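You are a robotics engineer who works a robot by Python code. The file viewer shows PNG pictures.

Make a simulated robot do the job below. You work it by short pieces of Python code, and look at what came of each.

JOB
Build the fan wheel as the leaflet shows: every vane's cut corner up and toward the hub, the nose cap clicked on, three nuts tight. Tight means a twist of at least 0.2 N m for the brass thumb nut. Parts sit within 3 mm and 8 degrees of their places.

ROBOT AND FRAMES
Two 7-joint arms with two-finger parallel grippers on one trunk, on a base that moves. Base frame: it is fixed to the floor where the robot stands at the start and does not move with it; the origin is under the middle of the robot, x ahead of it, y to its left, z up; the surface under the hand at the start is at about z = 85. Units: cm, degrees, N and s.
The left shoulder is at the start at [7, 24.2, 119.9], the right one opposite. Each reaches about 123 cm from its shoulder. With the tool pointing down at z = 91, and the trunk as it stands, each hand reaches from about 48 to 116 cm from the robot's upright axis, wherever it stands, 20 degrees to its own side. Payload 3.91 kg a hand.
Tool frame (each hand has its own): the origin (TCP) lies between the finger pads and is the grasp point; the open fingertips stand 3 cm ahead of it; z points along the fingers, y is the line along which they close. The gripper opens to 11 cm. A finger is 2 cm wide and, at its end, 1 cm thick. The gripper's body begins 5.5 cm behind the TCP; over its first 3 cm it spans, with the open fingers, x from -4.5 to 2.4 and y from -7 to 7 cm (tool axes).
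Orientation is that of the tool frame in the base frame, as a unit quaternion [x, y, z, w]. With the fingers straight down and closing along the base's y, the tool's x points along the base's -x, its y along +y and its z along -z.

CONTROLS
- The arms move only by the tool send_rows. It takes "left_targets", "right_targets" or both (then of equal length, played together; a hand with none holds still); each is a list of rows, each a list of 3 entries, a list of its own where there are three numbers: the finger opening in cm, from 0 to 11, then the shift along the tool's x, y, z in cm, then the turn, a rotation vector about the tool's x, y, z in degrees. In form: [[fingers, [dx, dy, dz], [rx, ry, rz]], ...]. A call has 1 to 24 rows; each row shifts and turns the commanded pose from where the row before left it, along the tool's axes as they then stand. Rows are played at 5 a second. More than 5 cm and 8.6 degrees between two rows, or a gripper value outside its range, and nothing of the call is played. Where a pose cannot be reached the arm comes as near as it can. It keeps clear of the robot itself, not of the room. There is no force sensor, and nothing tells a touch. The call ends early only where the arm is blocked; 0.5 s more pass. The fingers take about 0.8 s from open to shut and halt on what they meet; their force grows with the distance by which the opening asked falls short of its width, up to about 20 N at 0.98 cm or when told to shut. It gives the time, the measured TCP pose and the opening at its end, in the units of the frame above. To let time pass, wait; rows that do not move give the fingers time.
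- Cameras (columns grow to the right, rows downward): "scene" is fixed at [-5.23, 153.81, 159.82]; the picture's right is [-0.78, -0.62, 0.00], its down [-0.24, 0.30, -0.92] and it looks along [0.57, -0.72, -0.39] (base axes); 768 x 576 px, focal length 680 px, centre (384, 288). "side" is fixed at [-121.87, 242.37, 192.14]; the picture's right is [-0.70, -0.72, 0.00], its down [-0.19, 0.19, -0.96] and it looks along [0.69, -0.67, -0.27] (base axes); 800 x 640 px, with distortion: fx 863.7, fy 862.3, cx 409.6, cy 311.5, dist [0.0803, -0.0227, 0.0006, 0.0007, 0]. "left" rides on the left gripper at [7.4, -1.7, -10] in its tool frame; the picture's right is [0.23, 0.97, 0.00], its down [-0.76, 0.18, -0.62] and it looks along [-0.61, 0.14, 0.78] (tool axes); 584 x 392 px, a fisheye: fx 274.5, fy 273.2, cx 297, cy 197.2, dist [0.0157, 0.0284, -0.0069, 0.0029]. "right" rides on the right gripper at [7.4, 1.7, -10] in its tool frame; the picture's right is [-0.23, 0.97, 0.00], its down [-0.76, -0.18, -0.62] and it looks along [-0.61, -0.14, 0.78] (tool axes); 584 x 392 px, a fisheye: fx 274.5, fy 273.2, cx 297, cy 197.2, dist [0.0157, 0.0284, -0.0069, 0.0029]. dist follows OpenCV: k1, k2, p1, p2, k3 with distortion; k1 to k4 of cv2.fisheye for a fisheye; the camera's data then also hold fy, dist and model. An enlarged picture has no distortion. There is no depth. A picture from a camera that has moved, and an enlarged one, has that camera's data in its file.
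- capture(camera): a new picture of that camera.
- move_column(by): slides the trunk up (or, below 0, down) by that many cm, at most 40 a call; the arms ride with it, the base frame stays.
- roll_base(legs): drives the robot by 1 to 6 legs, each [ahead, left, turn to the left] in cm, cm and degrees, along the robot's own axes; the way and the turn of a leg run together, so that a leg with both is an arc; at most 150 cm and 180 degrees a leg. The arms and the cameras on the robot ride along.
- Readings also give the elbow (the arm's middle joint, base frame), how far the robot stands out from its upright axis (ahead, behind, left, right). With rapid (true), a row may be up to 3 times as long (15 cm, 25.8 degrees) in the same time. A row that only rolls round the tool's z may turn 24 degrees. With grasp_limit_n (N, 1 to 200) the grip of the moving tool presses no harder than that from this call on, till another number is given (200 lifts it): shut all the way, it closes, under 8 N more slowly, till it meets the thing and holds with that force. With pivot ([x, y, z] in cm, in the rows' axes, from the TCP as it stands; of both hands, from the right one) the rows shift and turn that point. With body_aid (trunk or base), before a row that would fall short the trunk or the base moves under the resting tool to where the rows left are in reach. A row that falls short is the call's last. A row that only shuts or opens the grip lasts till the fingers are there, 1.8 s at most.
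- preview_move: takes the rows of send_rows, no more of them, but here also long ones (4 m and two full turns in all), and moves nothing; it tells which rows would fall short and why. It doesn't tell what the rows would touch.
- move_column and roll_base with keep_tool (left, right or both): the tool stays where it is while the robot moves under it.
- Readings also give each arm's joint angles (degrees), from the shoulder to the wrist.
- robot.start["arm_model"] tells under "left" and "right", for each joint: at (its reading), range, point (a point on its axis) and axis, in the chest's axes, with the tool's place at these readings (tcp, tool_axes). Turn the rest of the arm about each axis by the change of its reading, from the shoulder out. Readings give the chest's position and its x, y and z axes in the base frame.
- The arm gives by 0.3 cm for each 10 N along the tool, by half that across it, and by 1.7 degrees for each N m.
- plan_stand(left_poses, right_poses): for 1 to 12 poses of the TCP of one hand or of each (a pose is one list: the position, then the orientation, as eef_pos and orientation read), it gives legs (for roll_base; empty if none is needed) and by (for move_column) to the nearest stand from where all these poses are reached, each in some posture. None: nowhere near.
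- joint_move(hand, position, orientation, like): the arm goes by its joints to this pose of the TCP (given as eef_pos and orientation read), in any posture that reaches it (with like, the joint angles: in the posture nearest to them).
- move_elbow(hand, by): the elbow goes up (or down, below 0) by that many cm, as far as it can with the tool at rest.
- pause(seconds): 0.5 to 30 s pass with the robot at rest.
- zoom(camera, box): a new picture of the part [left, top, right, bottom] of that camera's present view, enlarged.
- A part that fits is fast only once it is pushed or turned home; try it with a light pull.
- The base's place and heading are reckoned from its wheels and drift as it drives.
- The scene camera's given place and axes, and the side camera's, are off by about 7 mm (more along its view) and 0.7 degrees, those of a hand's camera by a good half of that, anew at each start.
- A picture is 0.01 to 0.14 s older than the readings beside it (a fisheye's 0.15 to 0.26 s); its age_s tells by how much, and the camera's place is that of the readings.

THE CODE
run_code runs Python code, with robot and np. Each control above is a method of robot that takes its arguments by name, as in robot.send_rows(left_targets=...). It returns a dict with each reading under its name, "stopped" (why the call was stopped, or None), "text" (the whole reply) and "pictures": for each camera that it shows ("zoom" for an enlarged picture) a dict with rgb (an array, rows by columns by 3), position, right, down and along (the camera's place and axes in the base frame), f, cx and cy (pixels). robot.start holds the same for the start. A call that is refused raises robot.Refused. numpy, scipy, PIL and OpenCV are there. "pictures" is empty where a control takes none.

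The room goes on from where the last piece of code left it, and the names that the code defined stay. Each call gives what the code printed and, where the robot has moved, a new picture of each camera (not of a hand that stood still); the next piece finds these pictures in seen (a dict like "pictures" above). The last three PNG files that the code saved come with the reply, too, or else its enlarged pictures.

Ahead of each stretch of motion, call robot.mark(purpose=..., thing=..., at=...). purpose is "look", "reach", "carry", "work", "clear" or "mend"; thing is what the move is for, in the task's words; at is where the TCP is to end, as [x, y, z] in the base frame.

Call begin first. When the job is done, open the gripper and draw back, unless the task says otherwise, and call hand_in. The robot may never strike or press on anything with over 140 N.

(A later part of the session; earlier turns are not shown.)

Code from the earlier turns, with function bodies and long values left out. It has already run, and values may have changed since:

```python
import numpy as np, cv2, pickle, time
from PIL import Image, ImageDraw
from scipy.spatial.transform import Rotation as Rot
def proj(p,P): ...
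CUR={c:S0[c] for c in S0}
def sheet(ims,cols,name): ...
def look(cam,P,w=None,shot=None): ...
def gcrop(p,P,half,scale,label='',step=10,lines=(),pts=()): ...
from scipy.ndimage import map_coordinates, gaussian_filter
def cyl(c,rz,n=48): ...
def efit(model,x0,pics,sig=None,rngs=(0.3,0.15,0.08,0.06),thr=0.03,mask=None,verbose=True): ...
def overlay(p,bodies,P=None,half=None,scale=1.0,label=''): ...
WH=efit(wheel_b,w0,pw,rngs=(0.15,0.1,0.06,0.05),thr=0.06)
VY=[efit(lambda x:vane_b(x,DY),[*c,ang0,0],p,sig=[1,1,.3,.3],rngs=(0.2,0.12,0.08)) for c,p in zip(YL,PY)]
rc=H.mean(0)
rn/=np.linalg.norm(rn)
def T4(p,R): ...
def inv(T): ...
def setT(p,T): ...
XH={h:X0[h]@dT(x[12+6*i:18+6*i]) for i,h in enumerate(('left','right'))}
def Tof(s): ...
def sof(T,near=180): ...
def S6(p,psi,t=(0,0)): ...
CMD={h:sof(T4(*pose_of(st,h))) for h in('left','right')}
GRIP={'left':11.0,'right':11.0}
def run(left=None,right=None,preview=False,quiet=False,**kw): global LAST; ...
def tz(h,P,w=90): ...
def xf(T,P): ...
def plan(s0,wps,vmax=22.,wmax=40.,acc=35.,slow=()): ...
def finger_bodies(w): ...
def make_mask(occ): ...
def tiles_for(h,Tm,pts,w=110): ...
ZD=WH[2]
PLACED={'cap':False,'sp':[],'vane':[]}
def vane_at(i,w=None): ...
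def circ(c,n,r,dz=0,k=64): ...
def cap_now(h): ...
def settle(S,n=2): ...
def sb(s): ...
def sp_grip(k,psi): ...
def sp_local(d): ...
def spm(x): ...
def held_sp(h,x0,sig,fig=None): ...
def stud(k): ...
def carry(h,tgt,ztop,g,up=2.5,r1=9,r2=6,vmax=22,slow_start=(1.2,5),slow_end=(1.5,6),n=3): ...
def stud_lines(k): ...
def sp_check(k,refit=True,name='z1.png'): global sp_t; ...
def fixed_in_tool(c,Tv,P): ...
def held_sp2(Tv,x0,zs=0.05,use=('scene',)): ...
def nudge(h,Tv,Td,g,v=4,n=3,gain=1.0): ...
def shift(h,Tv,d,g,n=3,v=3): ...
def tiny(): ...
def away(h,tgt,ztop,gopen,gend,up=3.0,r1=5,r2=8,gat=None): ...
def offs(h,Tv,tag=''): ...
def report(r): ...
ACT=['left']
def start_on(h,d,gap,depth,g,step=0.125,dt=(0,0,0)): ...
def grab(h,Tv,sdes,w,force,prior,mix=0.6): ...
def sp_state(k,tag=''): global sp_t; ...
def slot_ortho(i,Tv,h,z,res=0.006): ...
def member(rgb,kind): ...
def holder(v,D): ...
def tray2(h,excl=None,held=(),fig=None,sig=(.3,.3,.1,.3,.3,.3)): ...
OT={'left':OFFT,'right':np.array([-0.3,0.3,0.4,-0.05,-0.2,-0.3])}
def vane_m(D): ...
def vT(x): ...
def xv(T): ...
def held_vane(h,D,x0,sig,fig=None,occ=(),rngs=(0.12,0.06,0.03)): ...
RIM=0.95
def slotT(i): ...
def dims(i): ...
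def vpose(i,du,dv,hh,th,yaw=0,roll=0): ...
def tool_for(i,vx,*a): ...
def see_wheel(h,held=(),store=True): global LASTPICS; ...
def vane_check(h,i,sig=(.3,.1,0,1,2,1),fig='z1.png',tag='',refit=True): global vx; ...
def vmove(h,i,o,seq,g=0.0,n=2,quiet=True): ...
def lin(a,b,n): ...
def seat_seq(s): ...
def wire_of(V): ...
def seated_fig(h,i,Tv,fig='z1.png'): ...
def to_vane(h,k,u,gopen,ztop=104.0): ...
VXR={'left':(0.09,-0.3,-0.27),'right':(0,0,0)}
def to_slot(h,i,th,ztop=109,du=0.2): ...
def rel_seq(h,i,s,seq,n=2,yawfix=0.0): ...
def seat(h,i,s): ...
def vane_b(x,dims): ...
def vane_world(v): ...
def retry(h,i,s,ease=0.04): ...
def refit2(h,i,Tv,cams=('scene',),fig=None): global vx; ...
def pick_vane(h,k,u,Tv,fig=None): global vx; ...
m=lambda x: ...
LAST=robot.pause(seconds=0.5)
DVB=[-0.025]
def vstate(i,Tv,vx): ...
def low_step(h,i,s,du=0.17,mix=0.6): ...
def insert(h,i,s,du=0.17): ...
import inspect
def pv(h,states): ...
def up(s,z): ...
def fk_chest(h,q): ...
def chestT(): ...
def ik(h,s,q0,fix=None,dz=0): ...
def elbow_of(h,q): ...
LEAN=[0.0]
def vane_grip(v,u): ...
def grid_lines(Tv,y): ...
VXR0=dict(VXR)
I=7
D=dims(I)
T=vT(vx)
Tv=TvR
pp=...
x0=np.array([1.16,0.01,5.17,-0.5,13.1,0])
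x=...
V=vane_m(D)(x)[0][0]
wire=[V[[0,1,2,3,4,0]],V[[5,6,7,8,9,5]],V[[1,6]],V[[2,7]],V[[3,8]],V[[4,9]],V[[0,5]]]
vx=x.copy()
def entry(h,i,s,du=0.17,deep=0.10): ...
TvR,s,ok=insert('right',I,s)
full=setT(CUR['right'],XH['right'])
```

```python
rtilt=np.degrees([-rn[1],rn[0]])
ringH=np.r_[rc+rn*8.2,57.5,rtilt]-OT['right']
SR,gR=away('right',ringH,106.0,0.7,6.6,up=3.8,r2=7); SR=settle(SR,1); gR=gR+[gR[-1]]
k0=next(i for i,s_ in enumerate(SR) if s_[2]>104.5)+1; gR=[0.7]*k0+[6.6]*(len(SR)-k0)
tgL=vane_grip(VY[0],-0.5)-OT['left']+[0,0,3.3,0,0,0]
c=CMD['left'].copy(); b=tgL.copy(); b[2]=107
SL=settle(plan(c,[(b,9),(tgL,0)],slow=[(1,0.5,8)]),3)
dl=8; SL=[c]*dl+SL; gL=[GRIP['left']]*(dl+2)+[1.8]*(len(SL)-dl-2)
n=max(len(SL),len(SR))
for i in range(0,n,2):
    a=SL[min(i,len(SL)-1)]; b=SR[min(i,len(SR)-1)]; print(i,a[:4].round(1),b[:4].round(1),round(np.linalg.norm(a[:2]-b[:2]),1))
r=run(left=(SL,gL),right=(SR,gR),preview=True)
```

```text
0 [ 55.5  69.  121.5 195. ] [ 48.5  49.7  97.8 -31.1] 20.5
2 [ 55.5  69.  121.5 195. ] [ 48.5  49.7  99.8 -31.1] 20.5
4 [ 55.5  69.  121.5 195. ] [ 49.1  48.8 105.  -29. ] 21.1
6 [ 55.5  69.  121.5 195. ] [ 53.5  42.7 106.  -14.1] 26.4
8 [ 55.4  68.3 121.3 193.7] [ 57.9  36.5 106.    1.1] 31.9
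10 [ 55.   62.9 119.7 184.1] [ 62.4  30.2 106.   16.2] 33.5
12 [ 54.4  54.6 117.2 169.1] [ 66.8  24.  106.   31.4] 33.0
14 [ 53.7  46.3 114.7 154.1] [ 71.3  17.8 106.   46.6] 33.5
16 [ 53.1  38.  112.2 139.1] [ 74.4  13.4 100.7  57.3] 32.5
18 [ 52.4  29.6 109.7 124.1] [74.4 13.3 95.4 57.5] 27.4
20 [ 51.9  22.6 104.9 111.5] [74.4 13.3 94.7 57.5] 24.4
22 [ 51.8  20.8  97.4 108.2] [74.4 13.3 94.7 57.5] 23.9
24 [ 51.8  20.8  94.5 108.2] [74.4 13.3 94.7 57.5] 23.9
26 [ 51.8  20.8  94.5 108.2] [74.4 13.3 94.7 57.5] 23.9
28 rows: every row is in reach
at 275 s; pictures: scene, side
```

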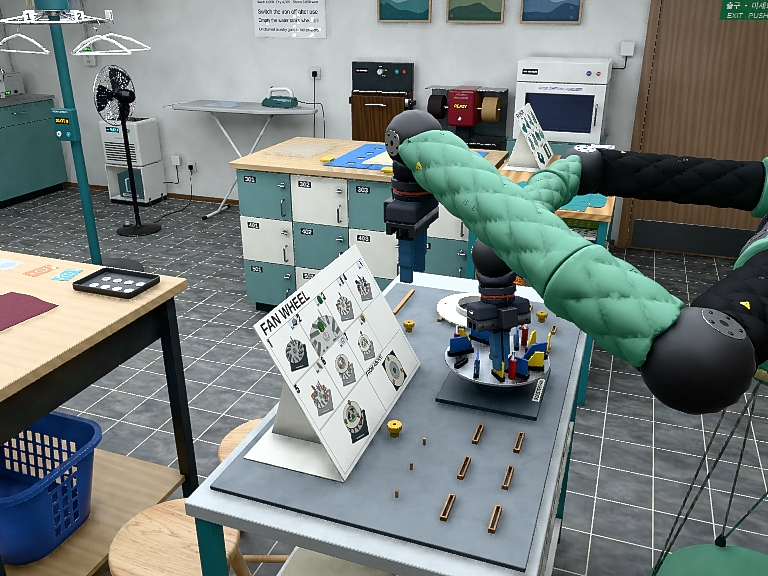

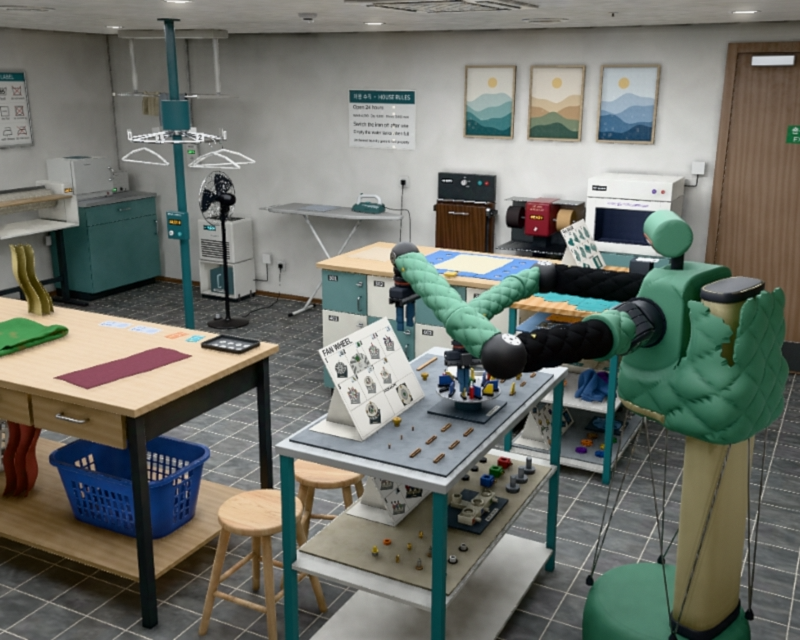

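```python
for f in('tray2','pick_vane'):
    src=inspect.getsource(globals()[f]).replace("if h=='left' else","if False else"); exec(src,globals())
robot.mark(purpose='reach',thing='yellow vane (left hand), ring (right hand)',at=list(tgL[:3]-[0,0,3.3]))
ACT[0]=None
r=run(left=(SL,gL),right=(SR,gR)); assert not r['stopped']
TvL=tray2('left',sig=(.3,.3,.1,.1,.1,.3),fig='z1.png'); print(xv(inv(TvL)@vane_world(VY[0])))
```

```text
28 rows
left meas [ 51.58   20.89   94.72  108.072   0.067   0.093] -cmd [-0.177  0.126  0.19  -0.128 -0.233 -0.307] w 1.83 J [65.1, 57.6, -70.2, 138.4, 79.6, -98.8, 5.8] elbow [36.44, 68.23, 107.21]
right meas [74.49  13.23  94.79  57.386  0.854 -2.276] -cmd [ 0.043 -0.075  0.047 -0.084 -0.151 -0.024] w 6.62 J [91.6, 15.9, -97.6, 95.6, -91.8, 81.0, 22.4] elbow [59.82, -35.28, 120.5]
t 282.5 stopped None chest [1.21, 0.37, 119.7]
 locate n 378 med 0.33 inl 0.92 delta [ 0.194  0.064 -0.352 -0.101  0.004 -0.06 ]
[ 0.306 -0.08   9.042  0.101 -0.004  0.06 ]
at 283 s; pictures: scene, right, left, side, z1.png
```

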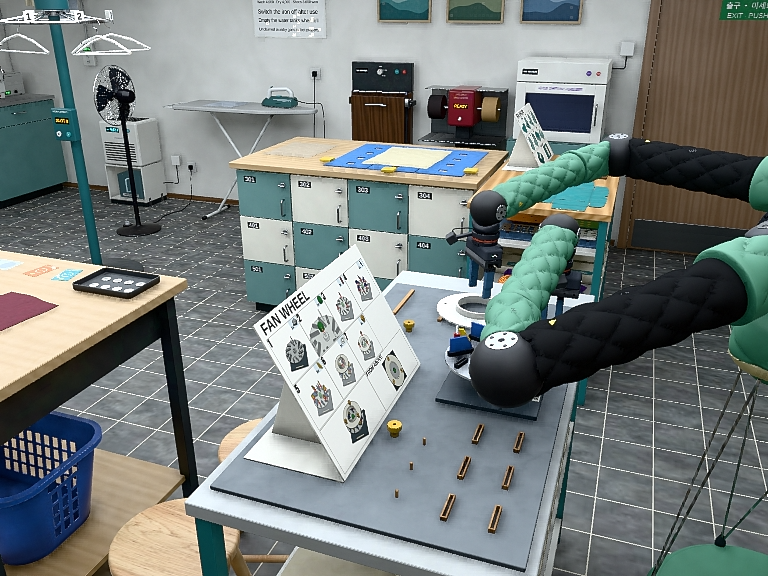

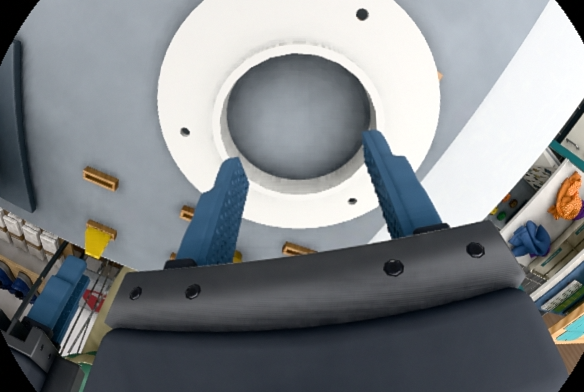

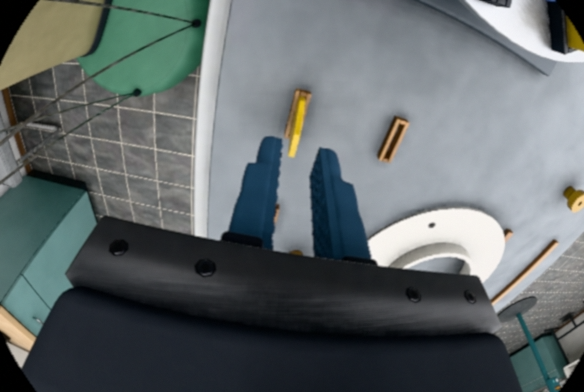

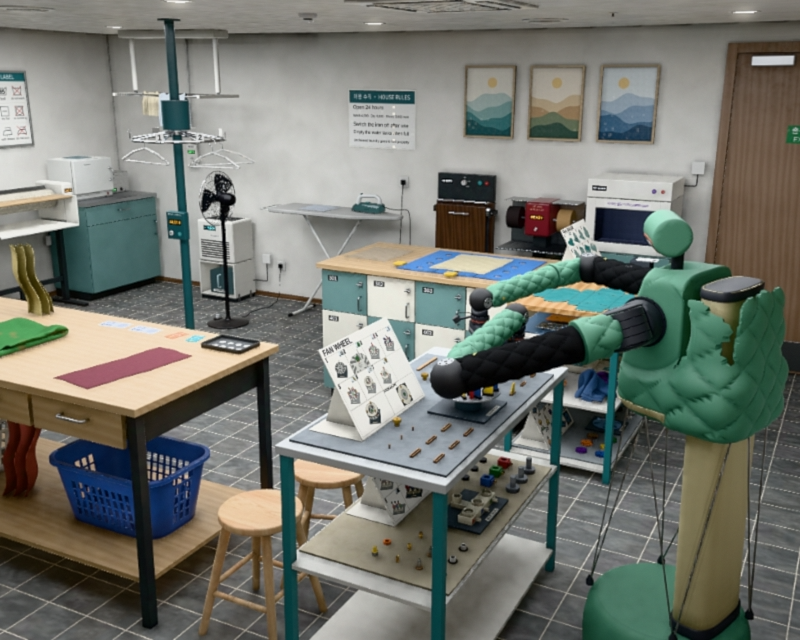

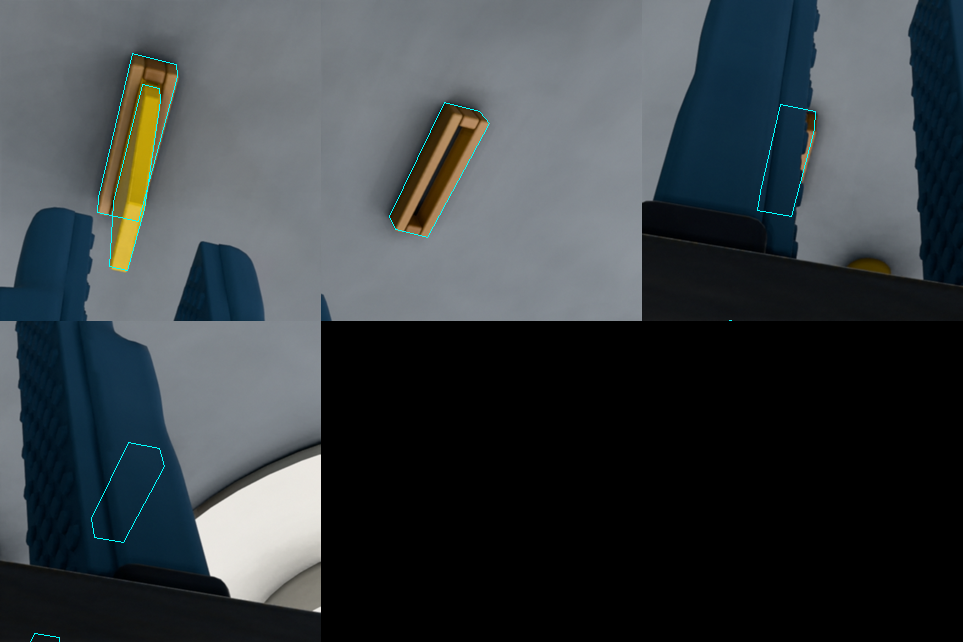

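```python
OT['left'][2]=0.42; ACT[0]='left'
TvL=tray2('left',sig=(.3,.3,.02,.1,.1,.3))
pick_vane('left',0,-0.5,TvL,fig='z2.png'); I=6; print(vx)
```

```text
locate n 389 med 0.34 inl 0.90 delta [ 0.192  0.068 -0.216 -0.095  0.004 -0.056]
 off hover [-0.375  0.454  0.636  0.106 -0.266 -0.489]
corr [-0.003 -0.123 -3.559 -0.034  0.     0.   ]
7 rows
left meas [ 51.6    20.64   91.29  108.072   0.042   0.253] -cmd [-0.154 -0.001  0.319 -0.095 -0.258 -0.147] w 0.33 J [62.3, 57.5, -72.0, 137.6, 75.5, -96.8, 5.0] elbow [35.62, 67.85, 105.83]
t 284.3 stopped None chest [1.2, 0.36, 119.7]
 locate n 250 med 0.50 inl 0.97 delta [ 0.18   0.047 -0.29  -0.01   0.001 -0.083]
 off grip [-0.392  0.435  0.71   0.133 -0.296 -0.409]
from table [ 0.436 -0.006  5.55   0.01  -0.001  0.05 ] by command [ 0.615  0.041  5.261  0.     0.    -0.034]
[ 0.436  0.     5.404  0.09   0.1   -0.12 ]
at 284 s; pictures: scene, left, side, z2.png
```

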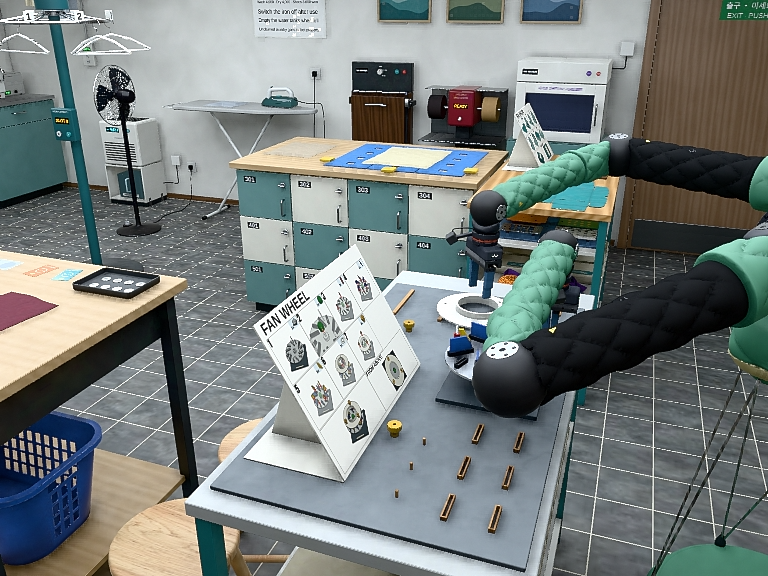

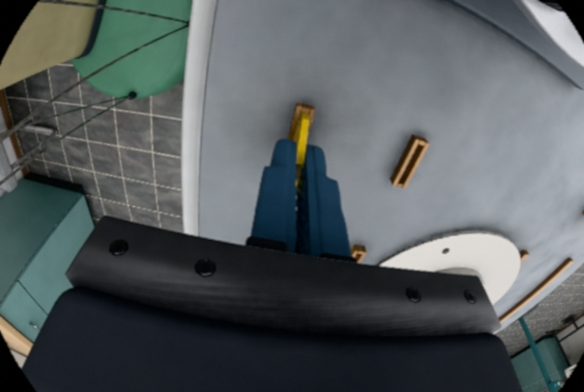

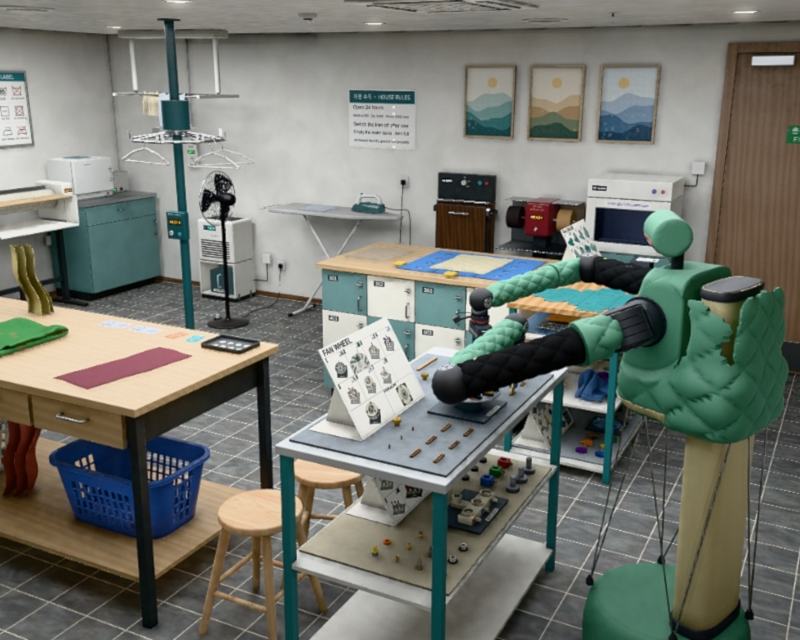

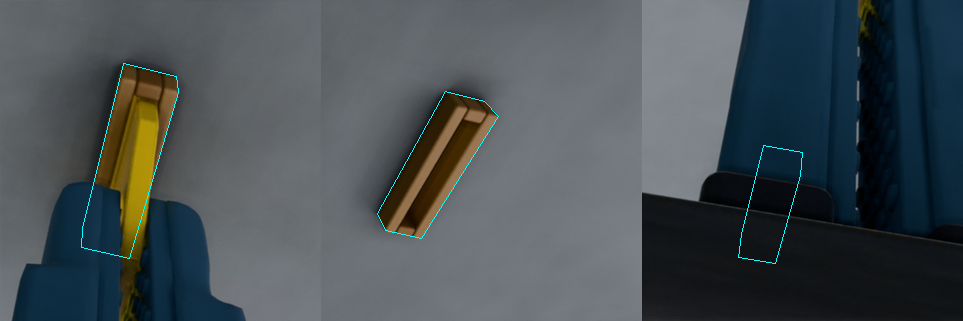

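```python
vx[2]=5.45
TvL,s=to_slot('left',I,6.5); s=refit2('left',I,TvL,fig='z2.png')
```

```text
34 rows: every row is in reach
34 rows
left meas [ 56.97   50.64   99.59  269.026  -6.565   0.137] -cmd [-0.147  0.025 -0.154  0.065 -0.368 -0.455] w 0.29 J [68.7, 87.2, -68.6, 122.7, 94.1, -86.7, 124.2] elbow [13.14, 78.15, 118.79]
t 291.6 stopped None chest [1.13, 0.5, 119.81]
 locate n 1879 med 0.31 inl 0.99 delta [ 0.034 -0.101  0.085 -0.059 -0.173 -0.069]
 off slot6 hover [-0.29   0.274  0.189  0.066 -0.026 -0.343]
n [139, 82, 0] med|r| 0.46 inl 0.92
 in hand [ 0.486 -0.023  5.45   0.633  0.139  0.67 ]
 outer corner du,dv,h,pitch,yaw,roll [ 0.278  0.162  1.325  6.363 -0.726  0.564]  inner [0.259 0.1   1.652]
n [141, 85, 32] med|r| 0.45 inl 0.92
 refit [ 0.491 -0.023  5.453  0.63   0.401  0.687] [ 0.283  0.163  1.316  6.626 -0.744  0.564]
at 292 s; pictures: scene, left, side, z1.png, z2.png
```

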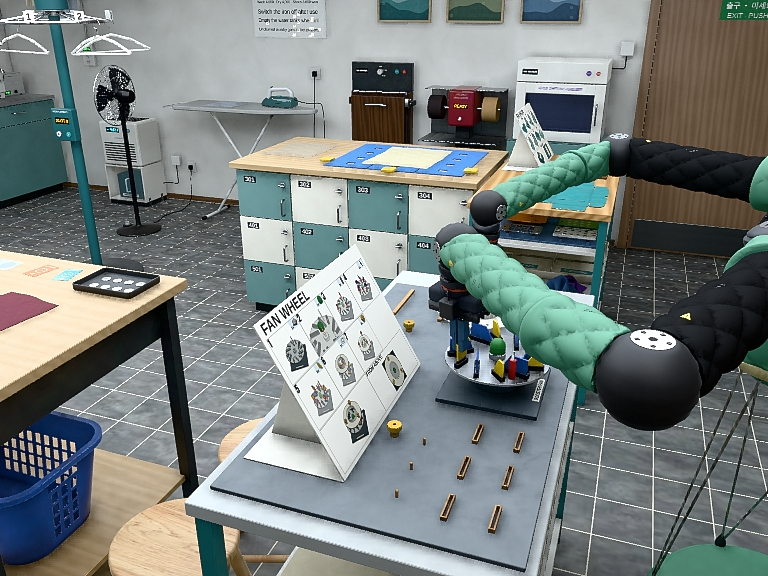

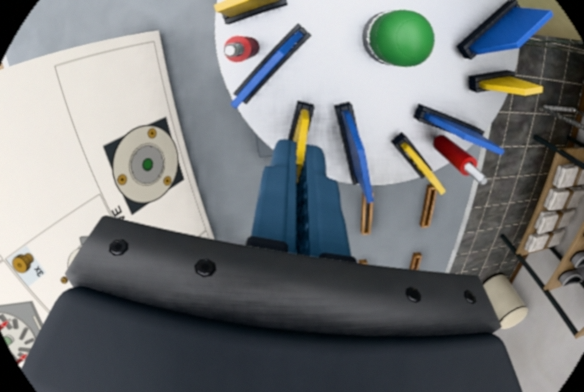

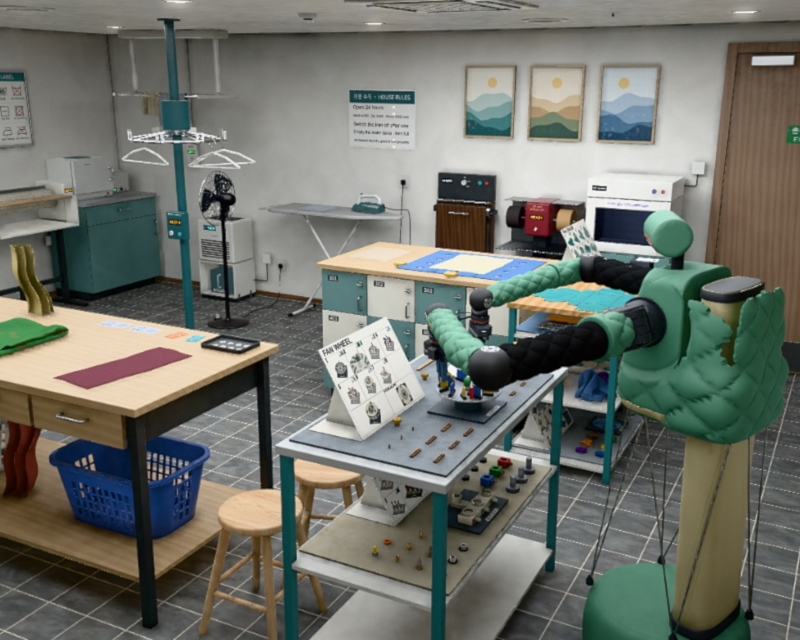

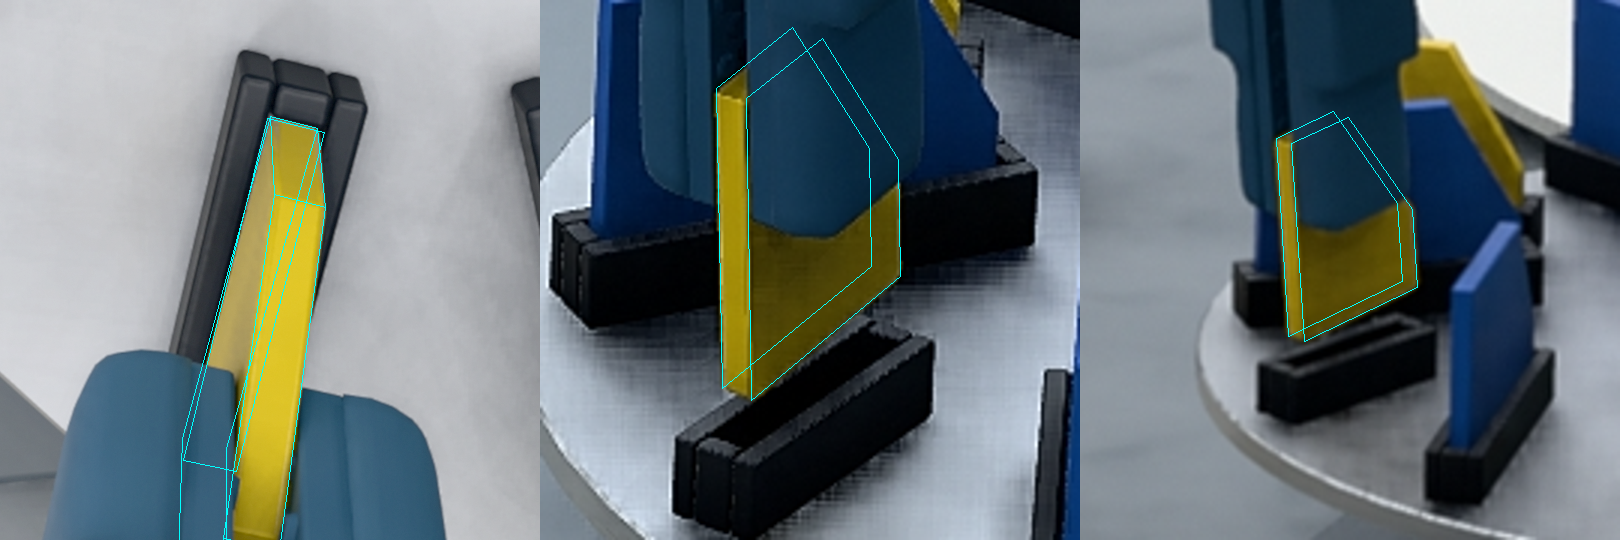

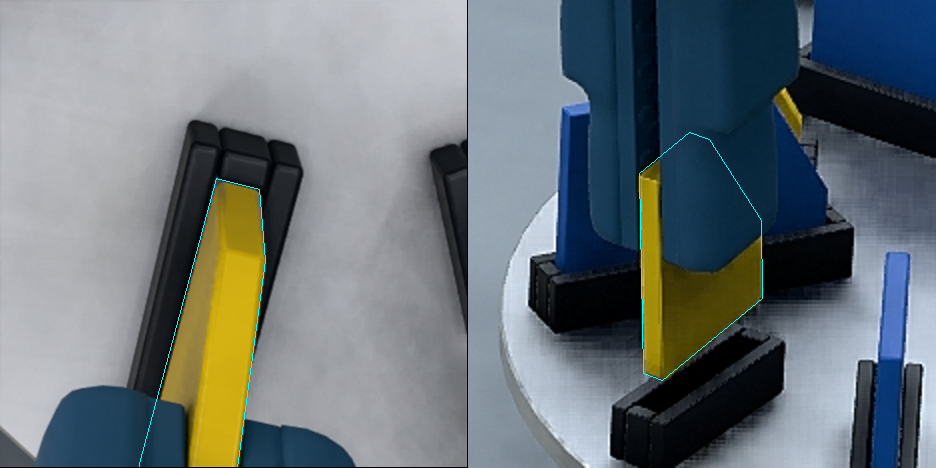

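```python
DVB[0]=0.025; s,_=vstate(I,TvL,vx); print(s)
_e=entry
def entry(h,i,s,du=0.17): return _e(h,i,s,du,deep=0.05)
TvL,s,ok=insert('left',I,s); print(ok)
```

```text
[ 0.283  0.113  1.316  6.626 -0.744  0.564]
 locate n 2009 med 0.30 inl 0.99 delta [ 0.042 -0.099  0.047 -0.098 -0.189  0.316]
 off slot6 low [-0.292  0.272  0.235 -0.322 -0.01  -0.304]
 outer corner du,dv,h,pitch,yaw,roll [ 0.189  0.041  1.027  6.61  -0.757  0.526]  inner [0.169 0.027 1.367]
 locate n 1999 med 0.33 inl 0.99 delta [ 0.07  -0.086  0.048 -0.057 -0.153  0.313]
 off slot6 in [-0.305  0.244  0.346 -0.316 -0.047 -0.345]
n [141, 85, 0] med|r| 0.47 inl 0.95
 in hand [ 0.492 -0.024  5.453  0.558  0.382  0.545]
 outer corner du,dv,h,pitch,yaw,roll [ 0.203 -0.002  0.781  6.628 -0.611  0.479]  inner [ 0.183 -0.008  1.122]
 locate n 1674 med 0.28 inl 0.99 delta [ 0.136 -0.078 -0.034 -0.343 -0.062 -0.094]
 off slot6 seated [-0.312  0.183  0.431  0.094 -0.136 -0.057]
 outer corner du,dv,h,pitch,yaw,roll [ 0.069 -0.041  0.003  0.095  0.134  0.126]  inner [ 0.069 -0.009  0.008]
n [48, 33] med|r| 0.37 inl 1.00
 seated fit [ 0.026 -0.026 -0.007  0.297  0.069 -0.002]
True
at 297 s; pictures: scene, left, side, z1.png
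```

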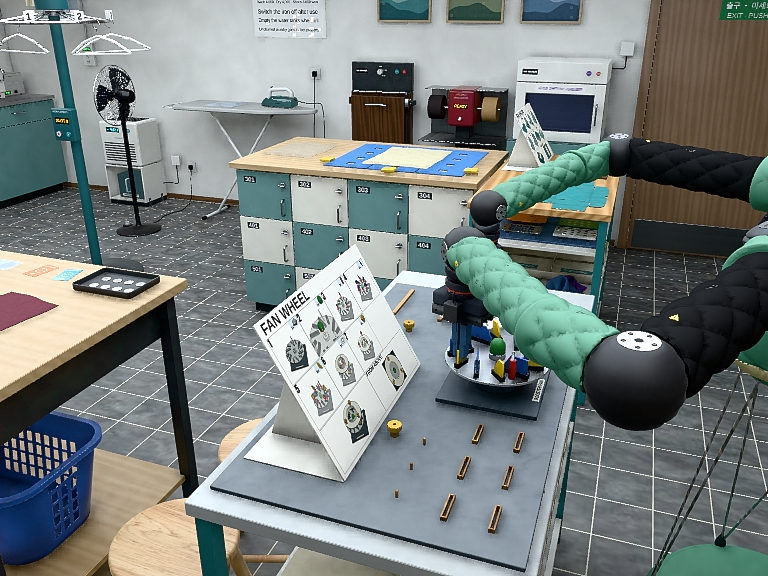

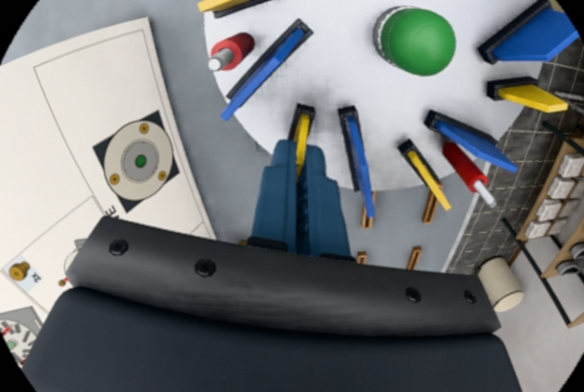

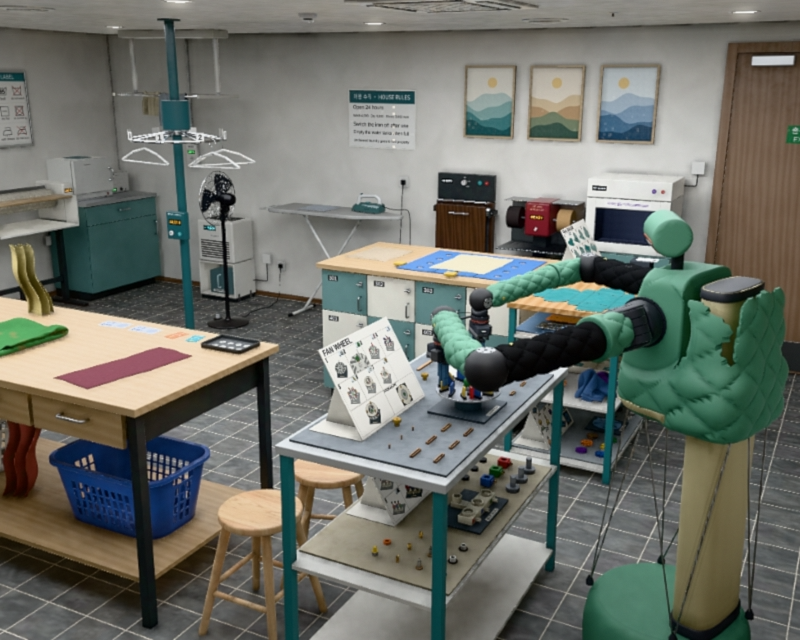

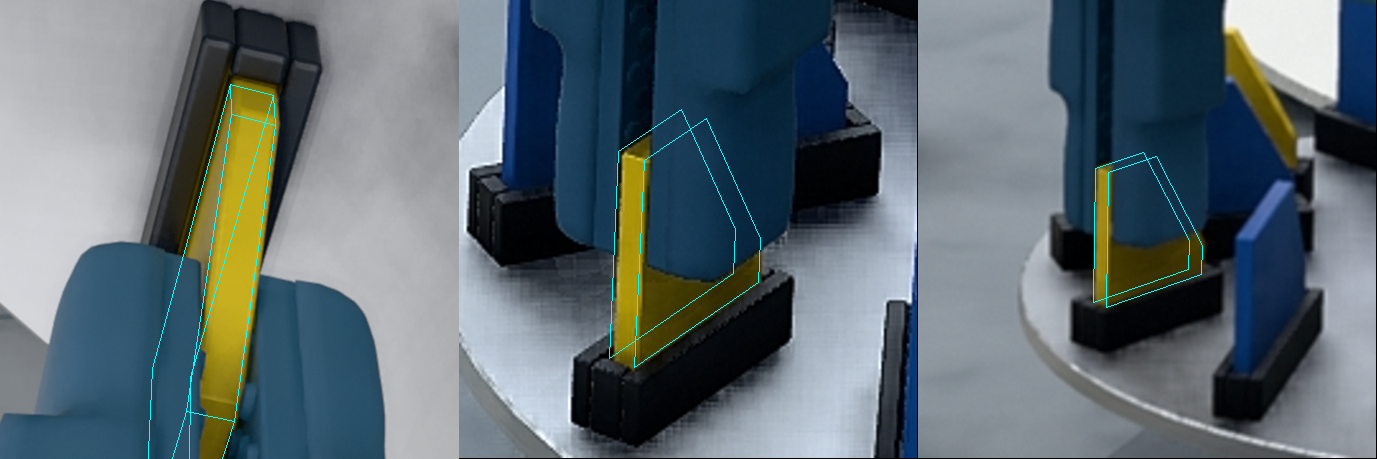

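```python
PLACED['vane'].append(6); print(PLACED)
cap_now('right'); Tm=Tof(CMD['right']+OT['right']); Ti=inv(Tm)
# ring frame: origin on plate top centre, z up, x to hole H1
Rr=Rot.from_rotvec(np.radians([rtilt[0],rtilt[1],0])).as_matrix()@Rot.from_euler('z',17.5,degrees=True).as_matrix(); TRW=T4(rc,Rr)
rx=xv(Ti@TRW); print(rx, np.degrees(Rot.from_matrix((Ti@TRW)[:3,:3]).as_euler('ZYX')))
Trt=Ti@TRW
pts=[[8.5*np.cos(a),8.5*np.sin(a),0] for a in np.radians([0,120,240])]+[[5.4*np.cos(a),5.4*np.sin(a),1.5] for a in np.radians([40,130,220,310])]
ims=[]
for P in pts:
    q=tz('right',xf(Trt,P),70)
    L=[xf(Trt,circ([0,0,0],[0,0,1],r,dz,128)) for r,dz in((5.15,1.5),(5.7,1.5),(5.7,0),(5.15,-.4),(10.4,0))]+[xf(Trt,circ(p,[0,0,1],.4)) for p in pts[:3]]
    ims.append(gcrop(q,xf(Trt,P),280,0.7,lines=L))
sheet(ims,4,'z1.png')
```

```text
{'cap': True, 'sp': [0, 2, 1], 'vane': [5, 4, 3, 2, 0, 1, 10, 9, 8, 11, 7, 6]}
[ 0.   0.   8.2 -0.  -0.  40. ] [ 40.   0. 180.]
at 297 s; pictures: z1.png
```

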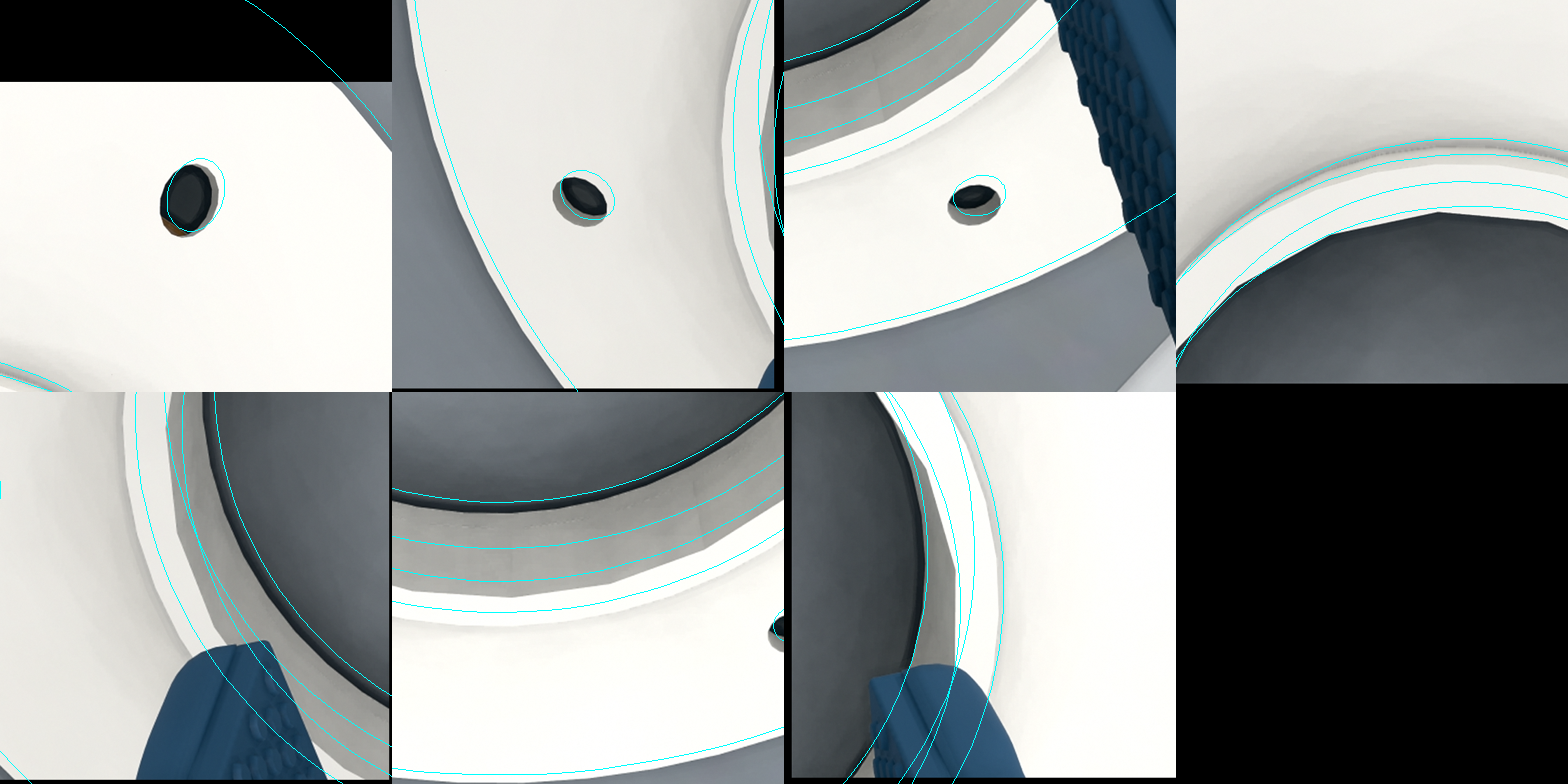

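```python
RG=dict(Ro=10.42,rh=0.41,t=0.4)
HOLE=np.array([[8.5*np.cos(a),8.5*np.sin(a),0] for a in np.radians([0,120,240])])
def ring_bodies(T,Ro=None,rh=None,holes=(0,1,2)):
    Ro=Ro or RG['Ro']; rh=rh or RG['rh']
    return [(xf(T,cyl([0,0],[(Ro,0),(Ro,-RG['t'])],96)),'light')]+[(xf(T,cyl(HOLE[k],[(rh,0)],32)),'hole') for k in holes]
def ring_pics(h,T,w=80):
    pts=np.vstack([HOLE,circ([0,0,0],[0,0,1],10.4,k=16)[:-1]]); 
    return tiles_for(h,np.eye(4),xf(T,pts),w)
pp=ring_pics('right',Trt); print(len(pp))
mk=make_mask(finger_bodies(LAST['right_grip_width']))
m=lambda x:ring_bodies(vT(x[:6]),x[6],x[7])
x=efit(m,np.r_[rx,10.42,0.41],pp,sig=[.5,.5,.5,2,2,2,.3,.1],rngs=(0.3,0.15,0.06,0.04),mask=mk,thr=0.02); print(x)
sheet([overlay(p,m(x),scale=0.5) for p in pp],5,'z1.png')
```

```text
8
n [159, 213, 169, 68, 97, 154, 119, 147] med|r| 0.26 inl 1.00
[-0.035 -0.126  8.081 -0.297  0.058 39.935 10.397  0.404]
at 297 s; pictures: z1.png
```

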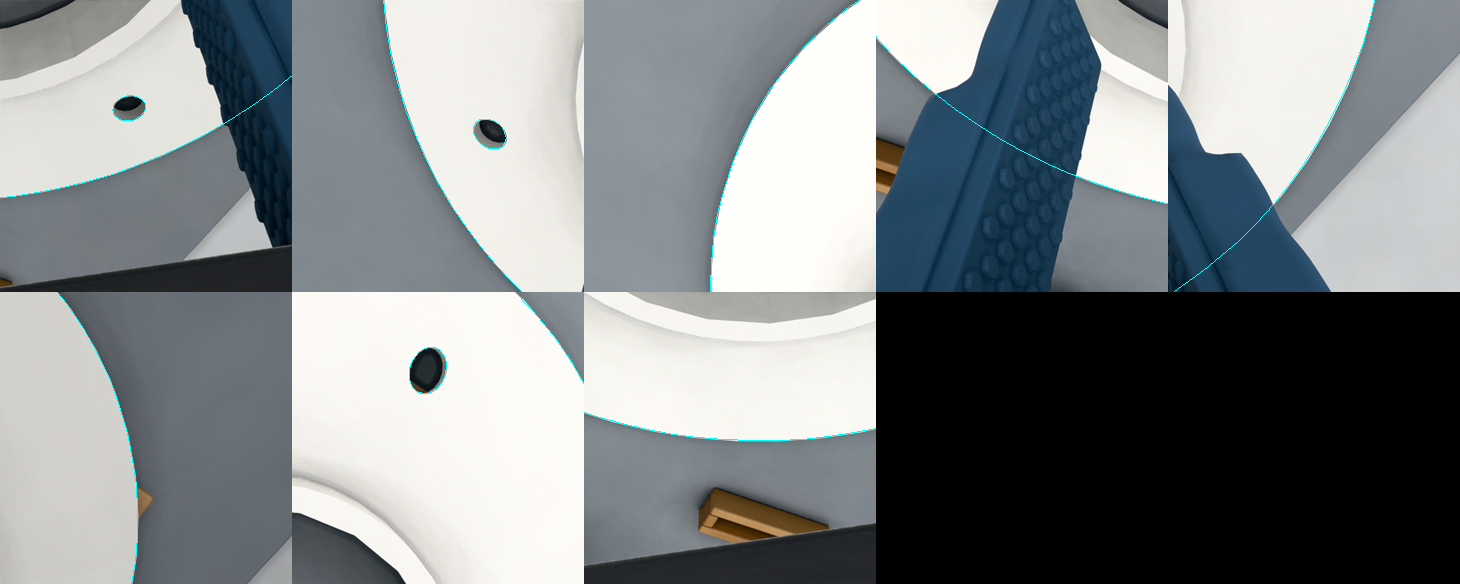

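```python
RG.update(Ro=10.40,rh=0.403); rx=x[:6].copy(); Trt=vT(rx)
def unwrap(h,T,z,angs,rs,w=70):
    out=np.zeros((len(rs),len(angs),3),np.uint8)
    for a0 in range(0,len(angs),len(angs)//12):
        A=angs[a0:a0+len(angs)//12]; am_=np.radians(A.mean()); q=tz(h,xf(T,[rs.mean()*np.cos(am_),rs.mean()*np.sin(am_),z]),w)
        AA,RR=np.meshgrid(np.radians(A),rs); P=xf(T,np.c_[(RR*np.cos(AA)).ravel(),(RR*np.sin(AA)).ravel(),np.full(AA.size,z)]); uv=proj(q,P)
        for c_ in range(3): out[:,a0:a0+len(A),c_]=map_coordinates(q['rgb'][...,c_],[uv[:,1],uv[:,0]],order=1).reshape(AA.shape)
    return out
angs=np.arange(0,360,0.25); rs=np.arange(4.9,6.1,0.004)
U=unwrap('right',Trt,1.5,angs,rs); I_=Image.fromarray(U); d=ImageDraw.Draw(I_)
for a in range(0,360,15): d.line([a*4,0,a*4,30],fill=(255,0,0)); d.text((a*4+2,30),str(a),fill=(255,0,0))
for r_ in(5.0,5.2,5.4,5.6,5.8): d.line([0,(r_-4.9)/.004,30,(r_-4.9)/.004],fill=(255,0,0)); d.text((32,(r_-4.9)/.004-5),str(r_),fill=(255,0,0))
I_.save('z1.png')
```

```text
at 297 s; pictures: z1.png
```

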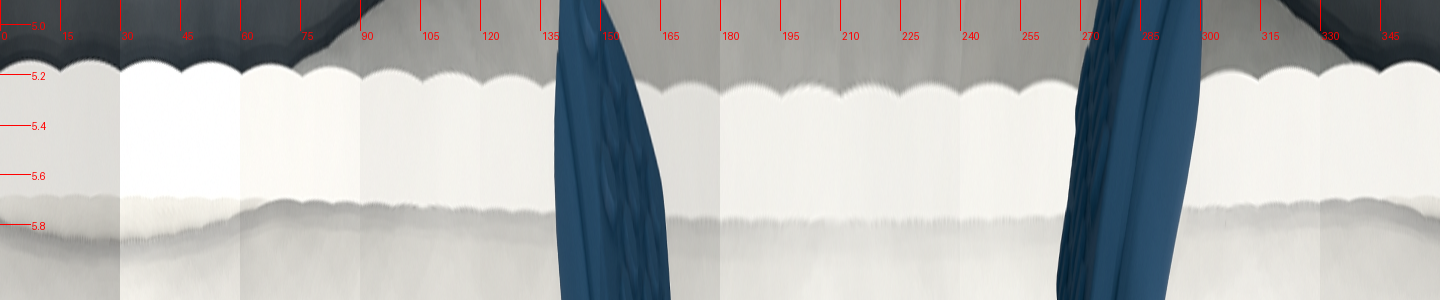

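```python
TRcmd=Tof(CMD['right'])@vT(rx)            # ring in the right arm's command frame
rx_des=np.array([0,0,2.95,0,0,37.5])
tgR=sof(TRcmd@inv(vT(rx_des)),57.5); print(tgR,tgR-CMD['right'])
tgL=S6([55.5,69,115],195)
c=CMD['left'].copy(); a=c.copy(); a[2]=108
SL=[c]+settle(plan(c,[(a,5.5),(tgL,0)],slow=[(0,2.0,7)]),1)
k0=next(i for i,s_ in enumerate(SL) if s_[2]>104.5)+1; gL=[1.1]*k0+[4.4]*(len(SL)-k0)
c=CMD['right'].copy(); a=tgR.copy(); a[2]=c[2]-2.0
Sd=plan(c,[(a,1.2),(tgR,0)],vmax=8,acc=20); SR=settle([c]*(len(SL)-len(Sd)+1)+Sd,3)
print(len(SL),len(SR)); r=run(left=(SL,gL),right=(SR,6.6),preview=True); assert 'every row' in r['text']
robot.mark(purpose='reach',thing='ring',at=list(tgR[:3]))
ACT[0]=None; r=run(left=(SL,gL),right=(SR,6.6))
def ring_in_hand(h,x0,sig=(.3,.3,.3,1,1,1),fig=None,rngs=(0.25,0.12,0.06,0.04),cap=True):
    if cap: cap_now(h)
    pp=ring_pics(h,vT(x0)); mk=make_mask(finger_bodies(LAST[h+'_grip_width'])); m=lambda x:ring_bodies(vT(x))
    x=efit(m,x0,pp,sig=sig,rngs=rngs,mask=mk,thr=0.02); print(' ring in hand',x)
    if fig: sheet([overlay(p,m(x),scale=0.5) for p in pp],5,fig)
    return x
rx=ring_in_hand('right',rx_des,fig='z1.png')
```

```text
[74.513 13.443 89.612 55.029  0.808 -2.474] [ 0.066  0.138 -5.13  -2.441 -0.196 -0.222]
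17 21
21 rows: every row is in reach
21 rows
left meas [ 55.32   69.19  114.92  194.932  -0.326  -0.158] -cmd [-0.18   0.19  -0.08  -0.068 -0.326 -0.158] w 4.38 J [72.8, 94.4, -57.2, 109.3, 96.3, -103.6, 31.0] elbow [6.42, 78.31, 121.9]
right meas [74.61  13.42  89.75  55.181  1.071 -2.544] -cmd [ 0.097 -0.023  0.138  0.151  0.263 -0.07 ] w 6.62 J [88.7, 15.4, -99.4, 94.3, -94.8, 78.5, 24.5] elbow [60.16, -35.01, 117.95]
t 301.7 stopped None chest [0.95, 0.55, 119.73]
n [221, 98, 94, 148, 149, 149, 171] med|r| 0.32 inl 0.99
 ring in hand [-0.183 -0.046  3.112 -0.222 -0.132 37.641]
at 302 s; pictures: scene, right, left, side, z1.png
```

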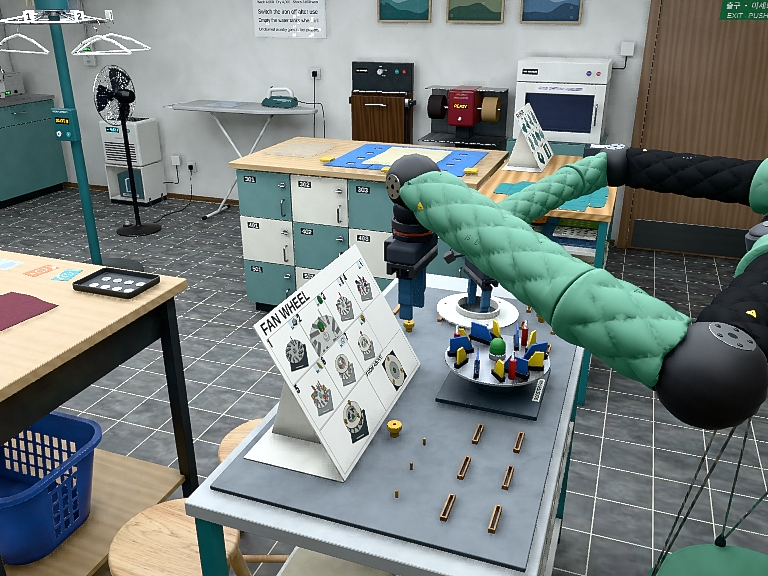

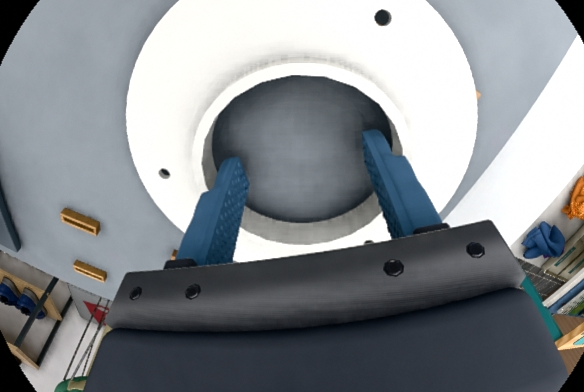

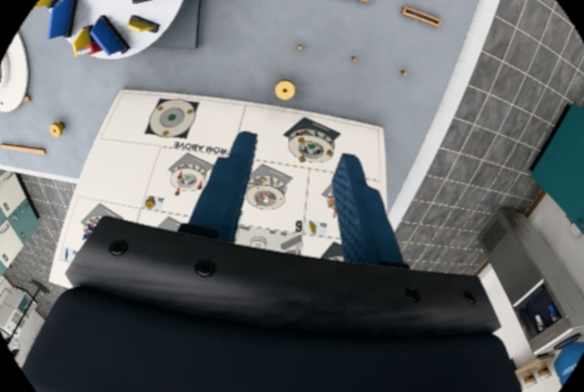

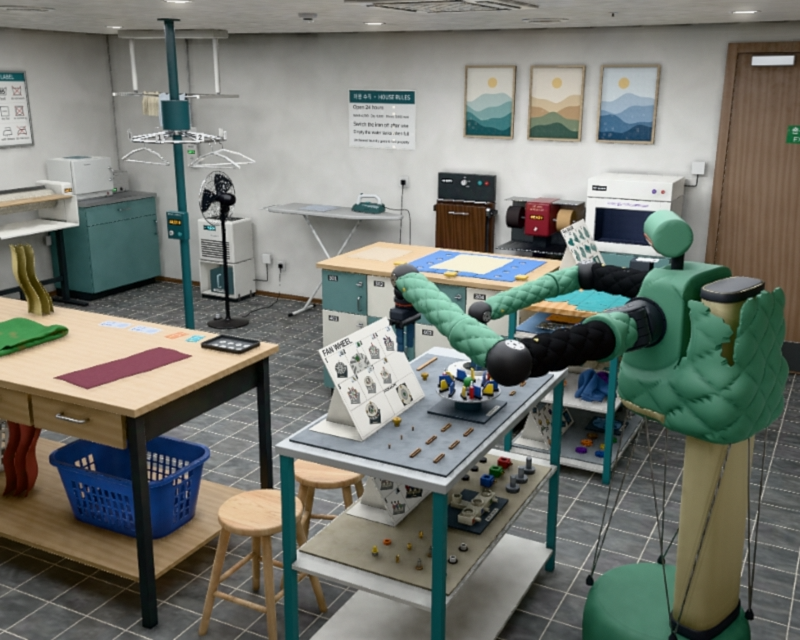

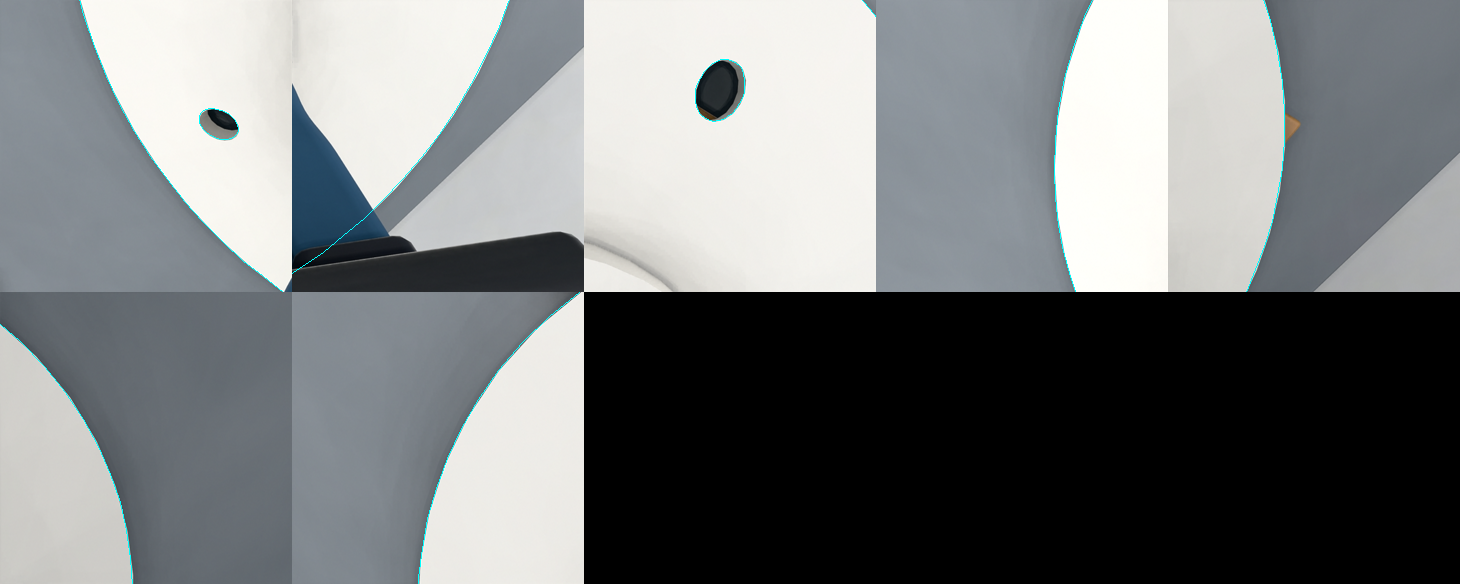

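```python
for c_ in('scene','side'): CUR[c_]=robot.capture(camera=c_)['pictures'][c_]
P=np.r_[WH[:2],ZD+2]
L=[]
for i in range(12):
    V=vane_at(i); L+=[V[[1,2,3,4]],V[[6,7,8,9]]]
q=look('scene',P,128); a=gcrop(q,P,330,1.25); b=gcrop(q,P,330,1.25,lines=L)
sheet([a,b],2,'z1.png')
cap_now('left'); ims=[]
for bx in([270,105,350,185],[130,80,210,160],[230,150,310,230],[150,135,230,215]):
    ims.append(Image.fromarray(robot.zoom(camera='left',box=bx)['pictures']['zoom']['rgb']).rotate(180).resize((500,500)))
sheet(ims,4,'z2.png')
```

```text
at 302 s; pictures: z1.png, z2.png
```

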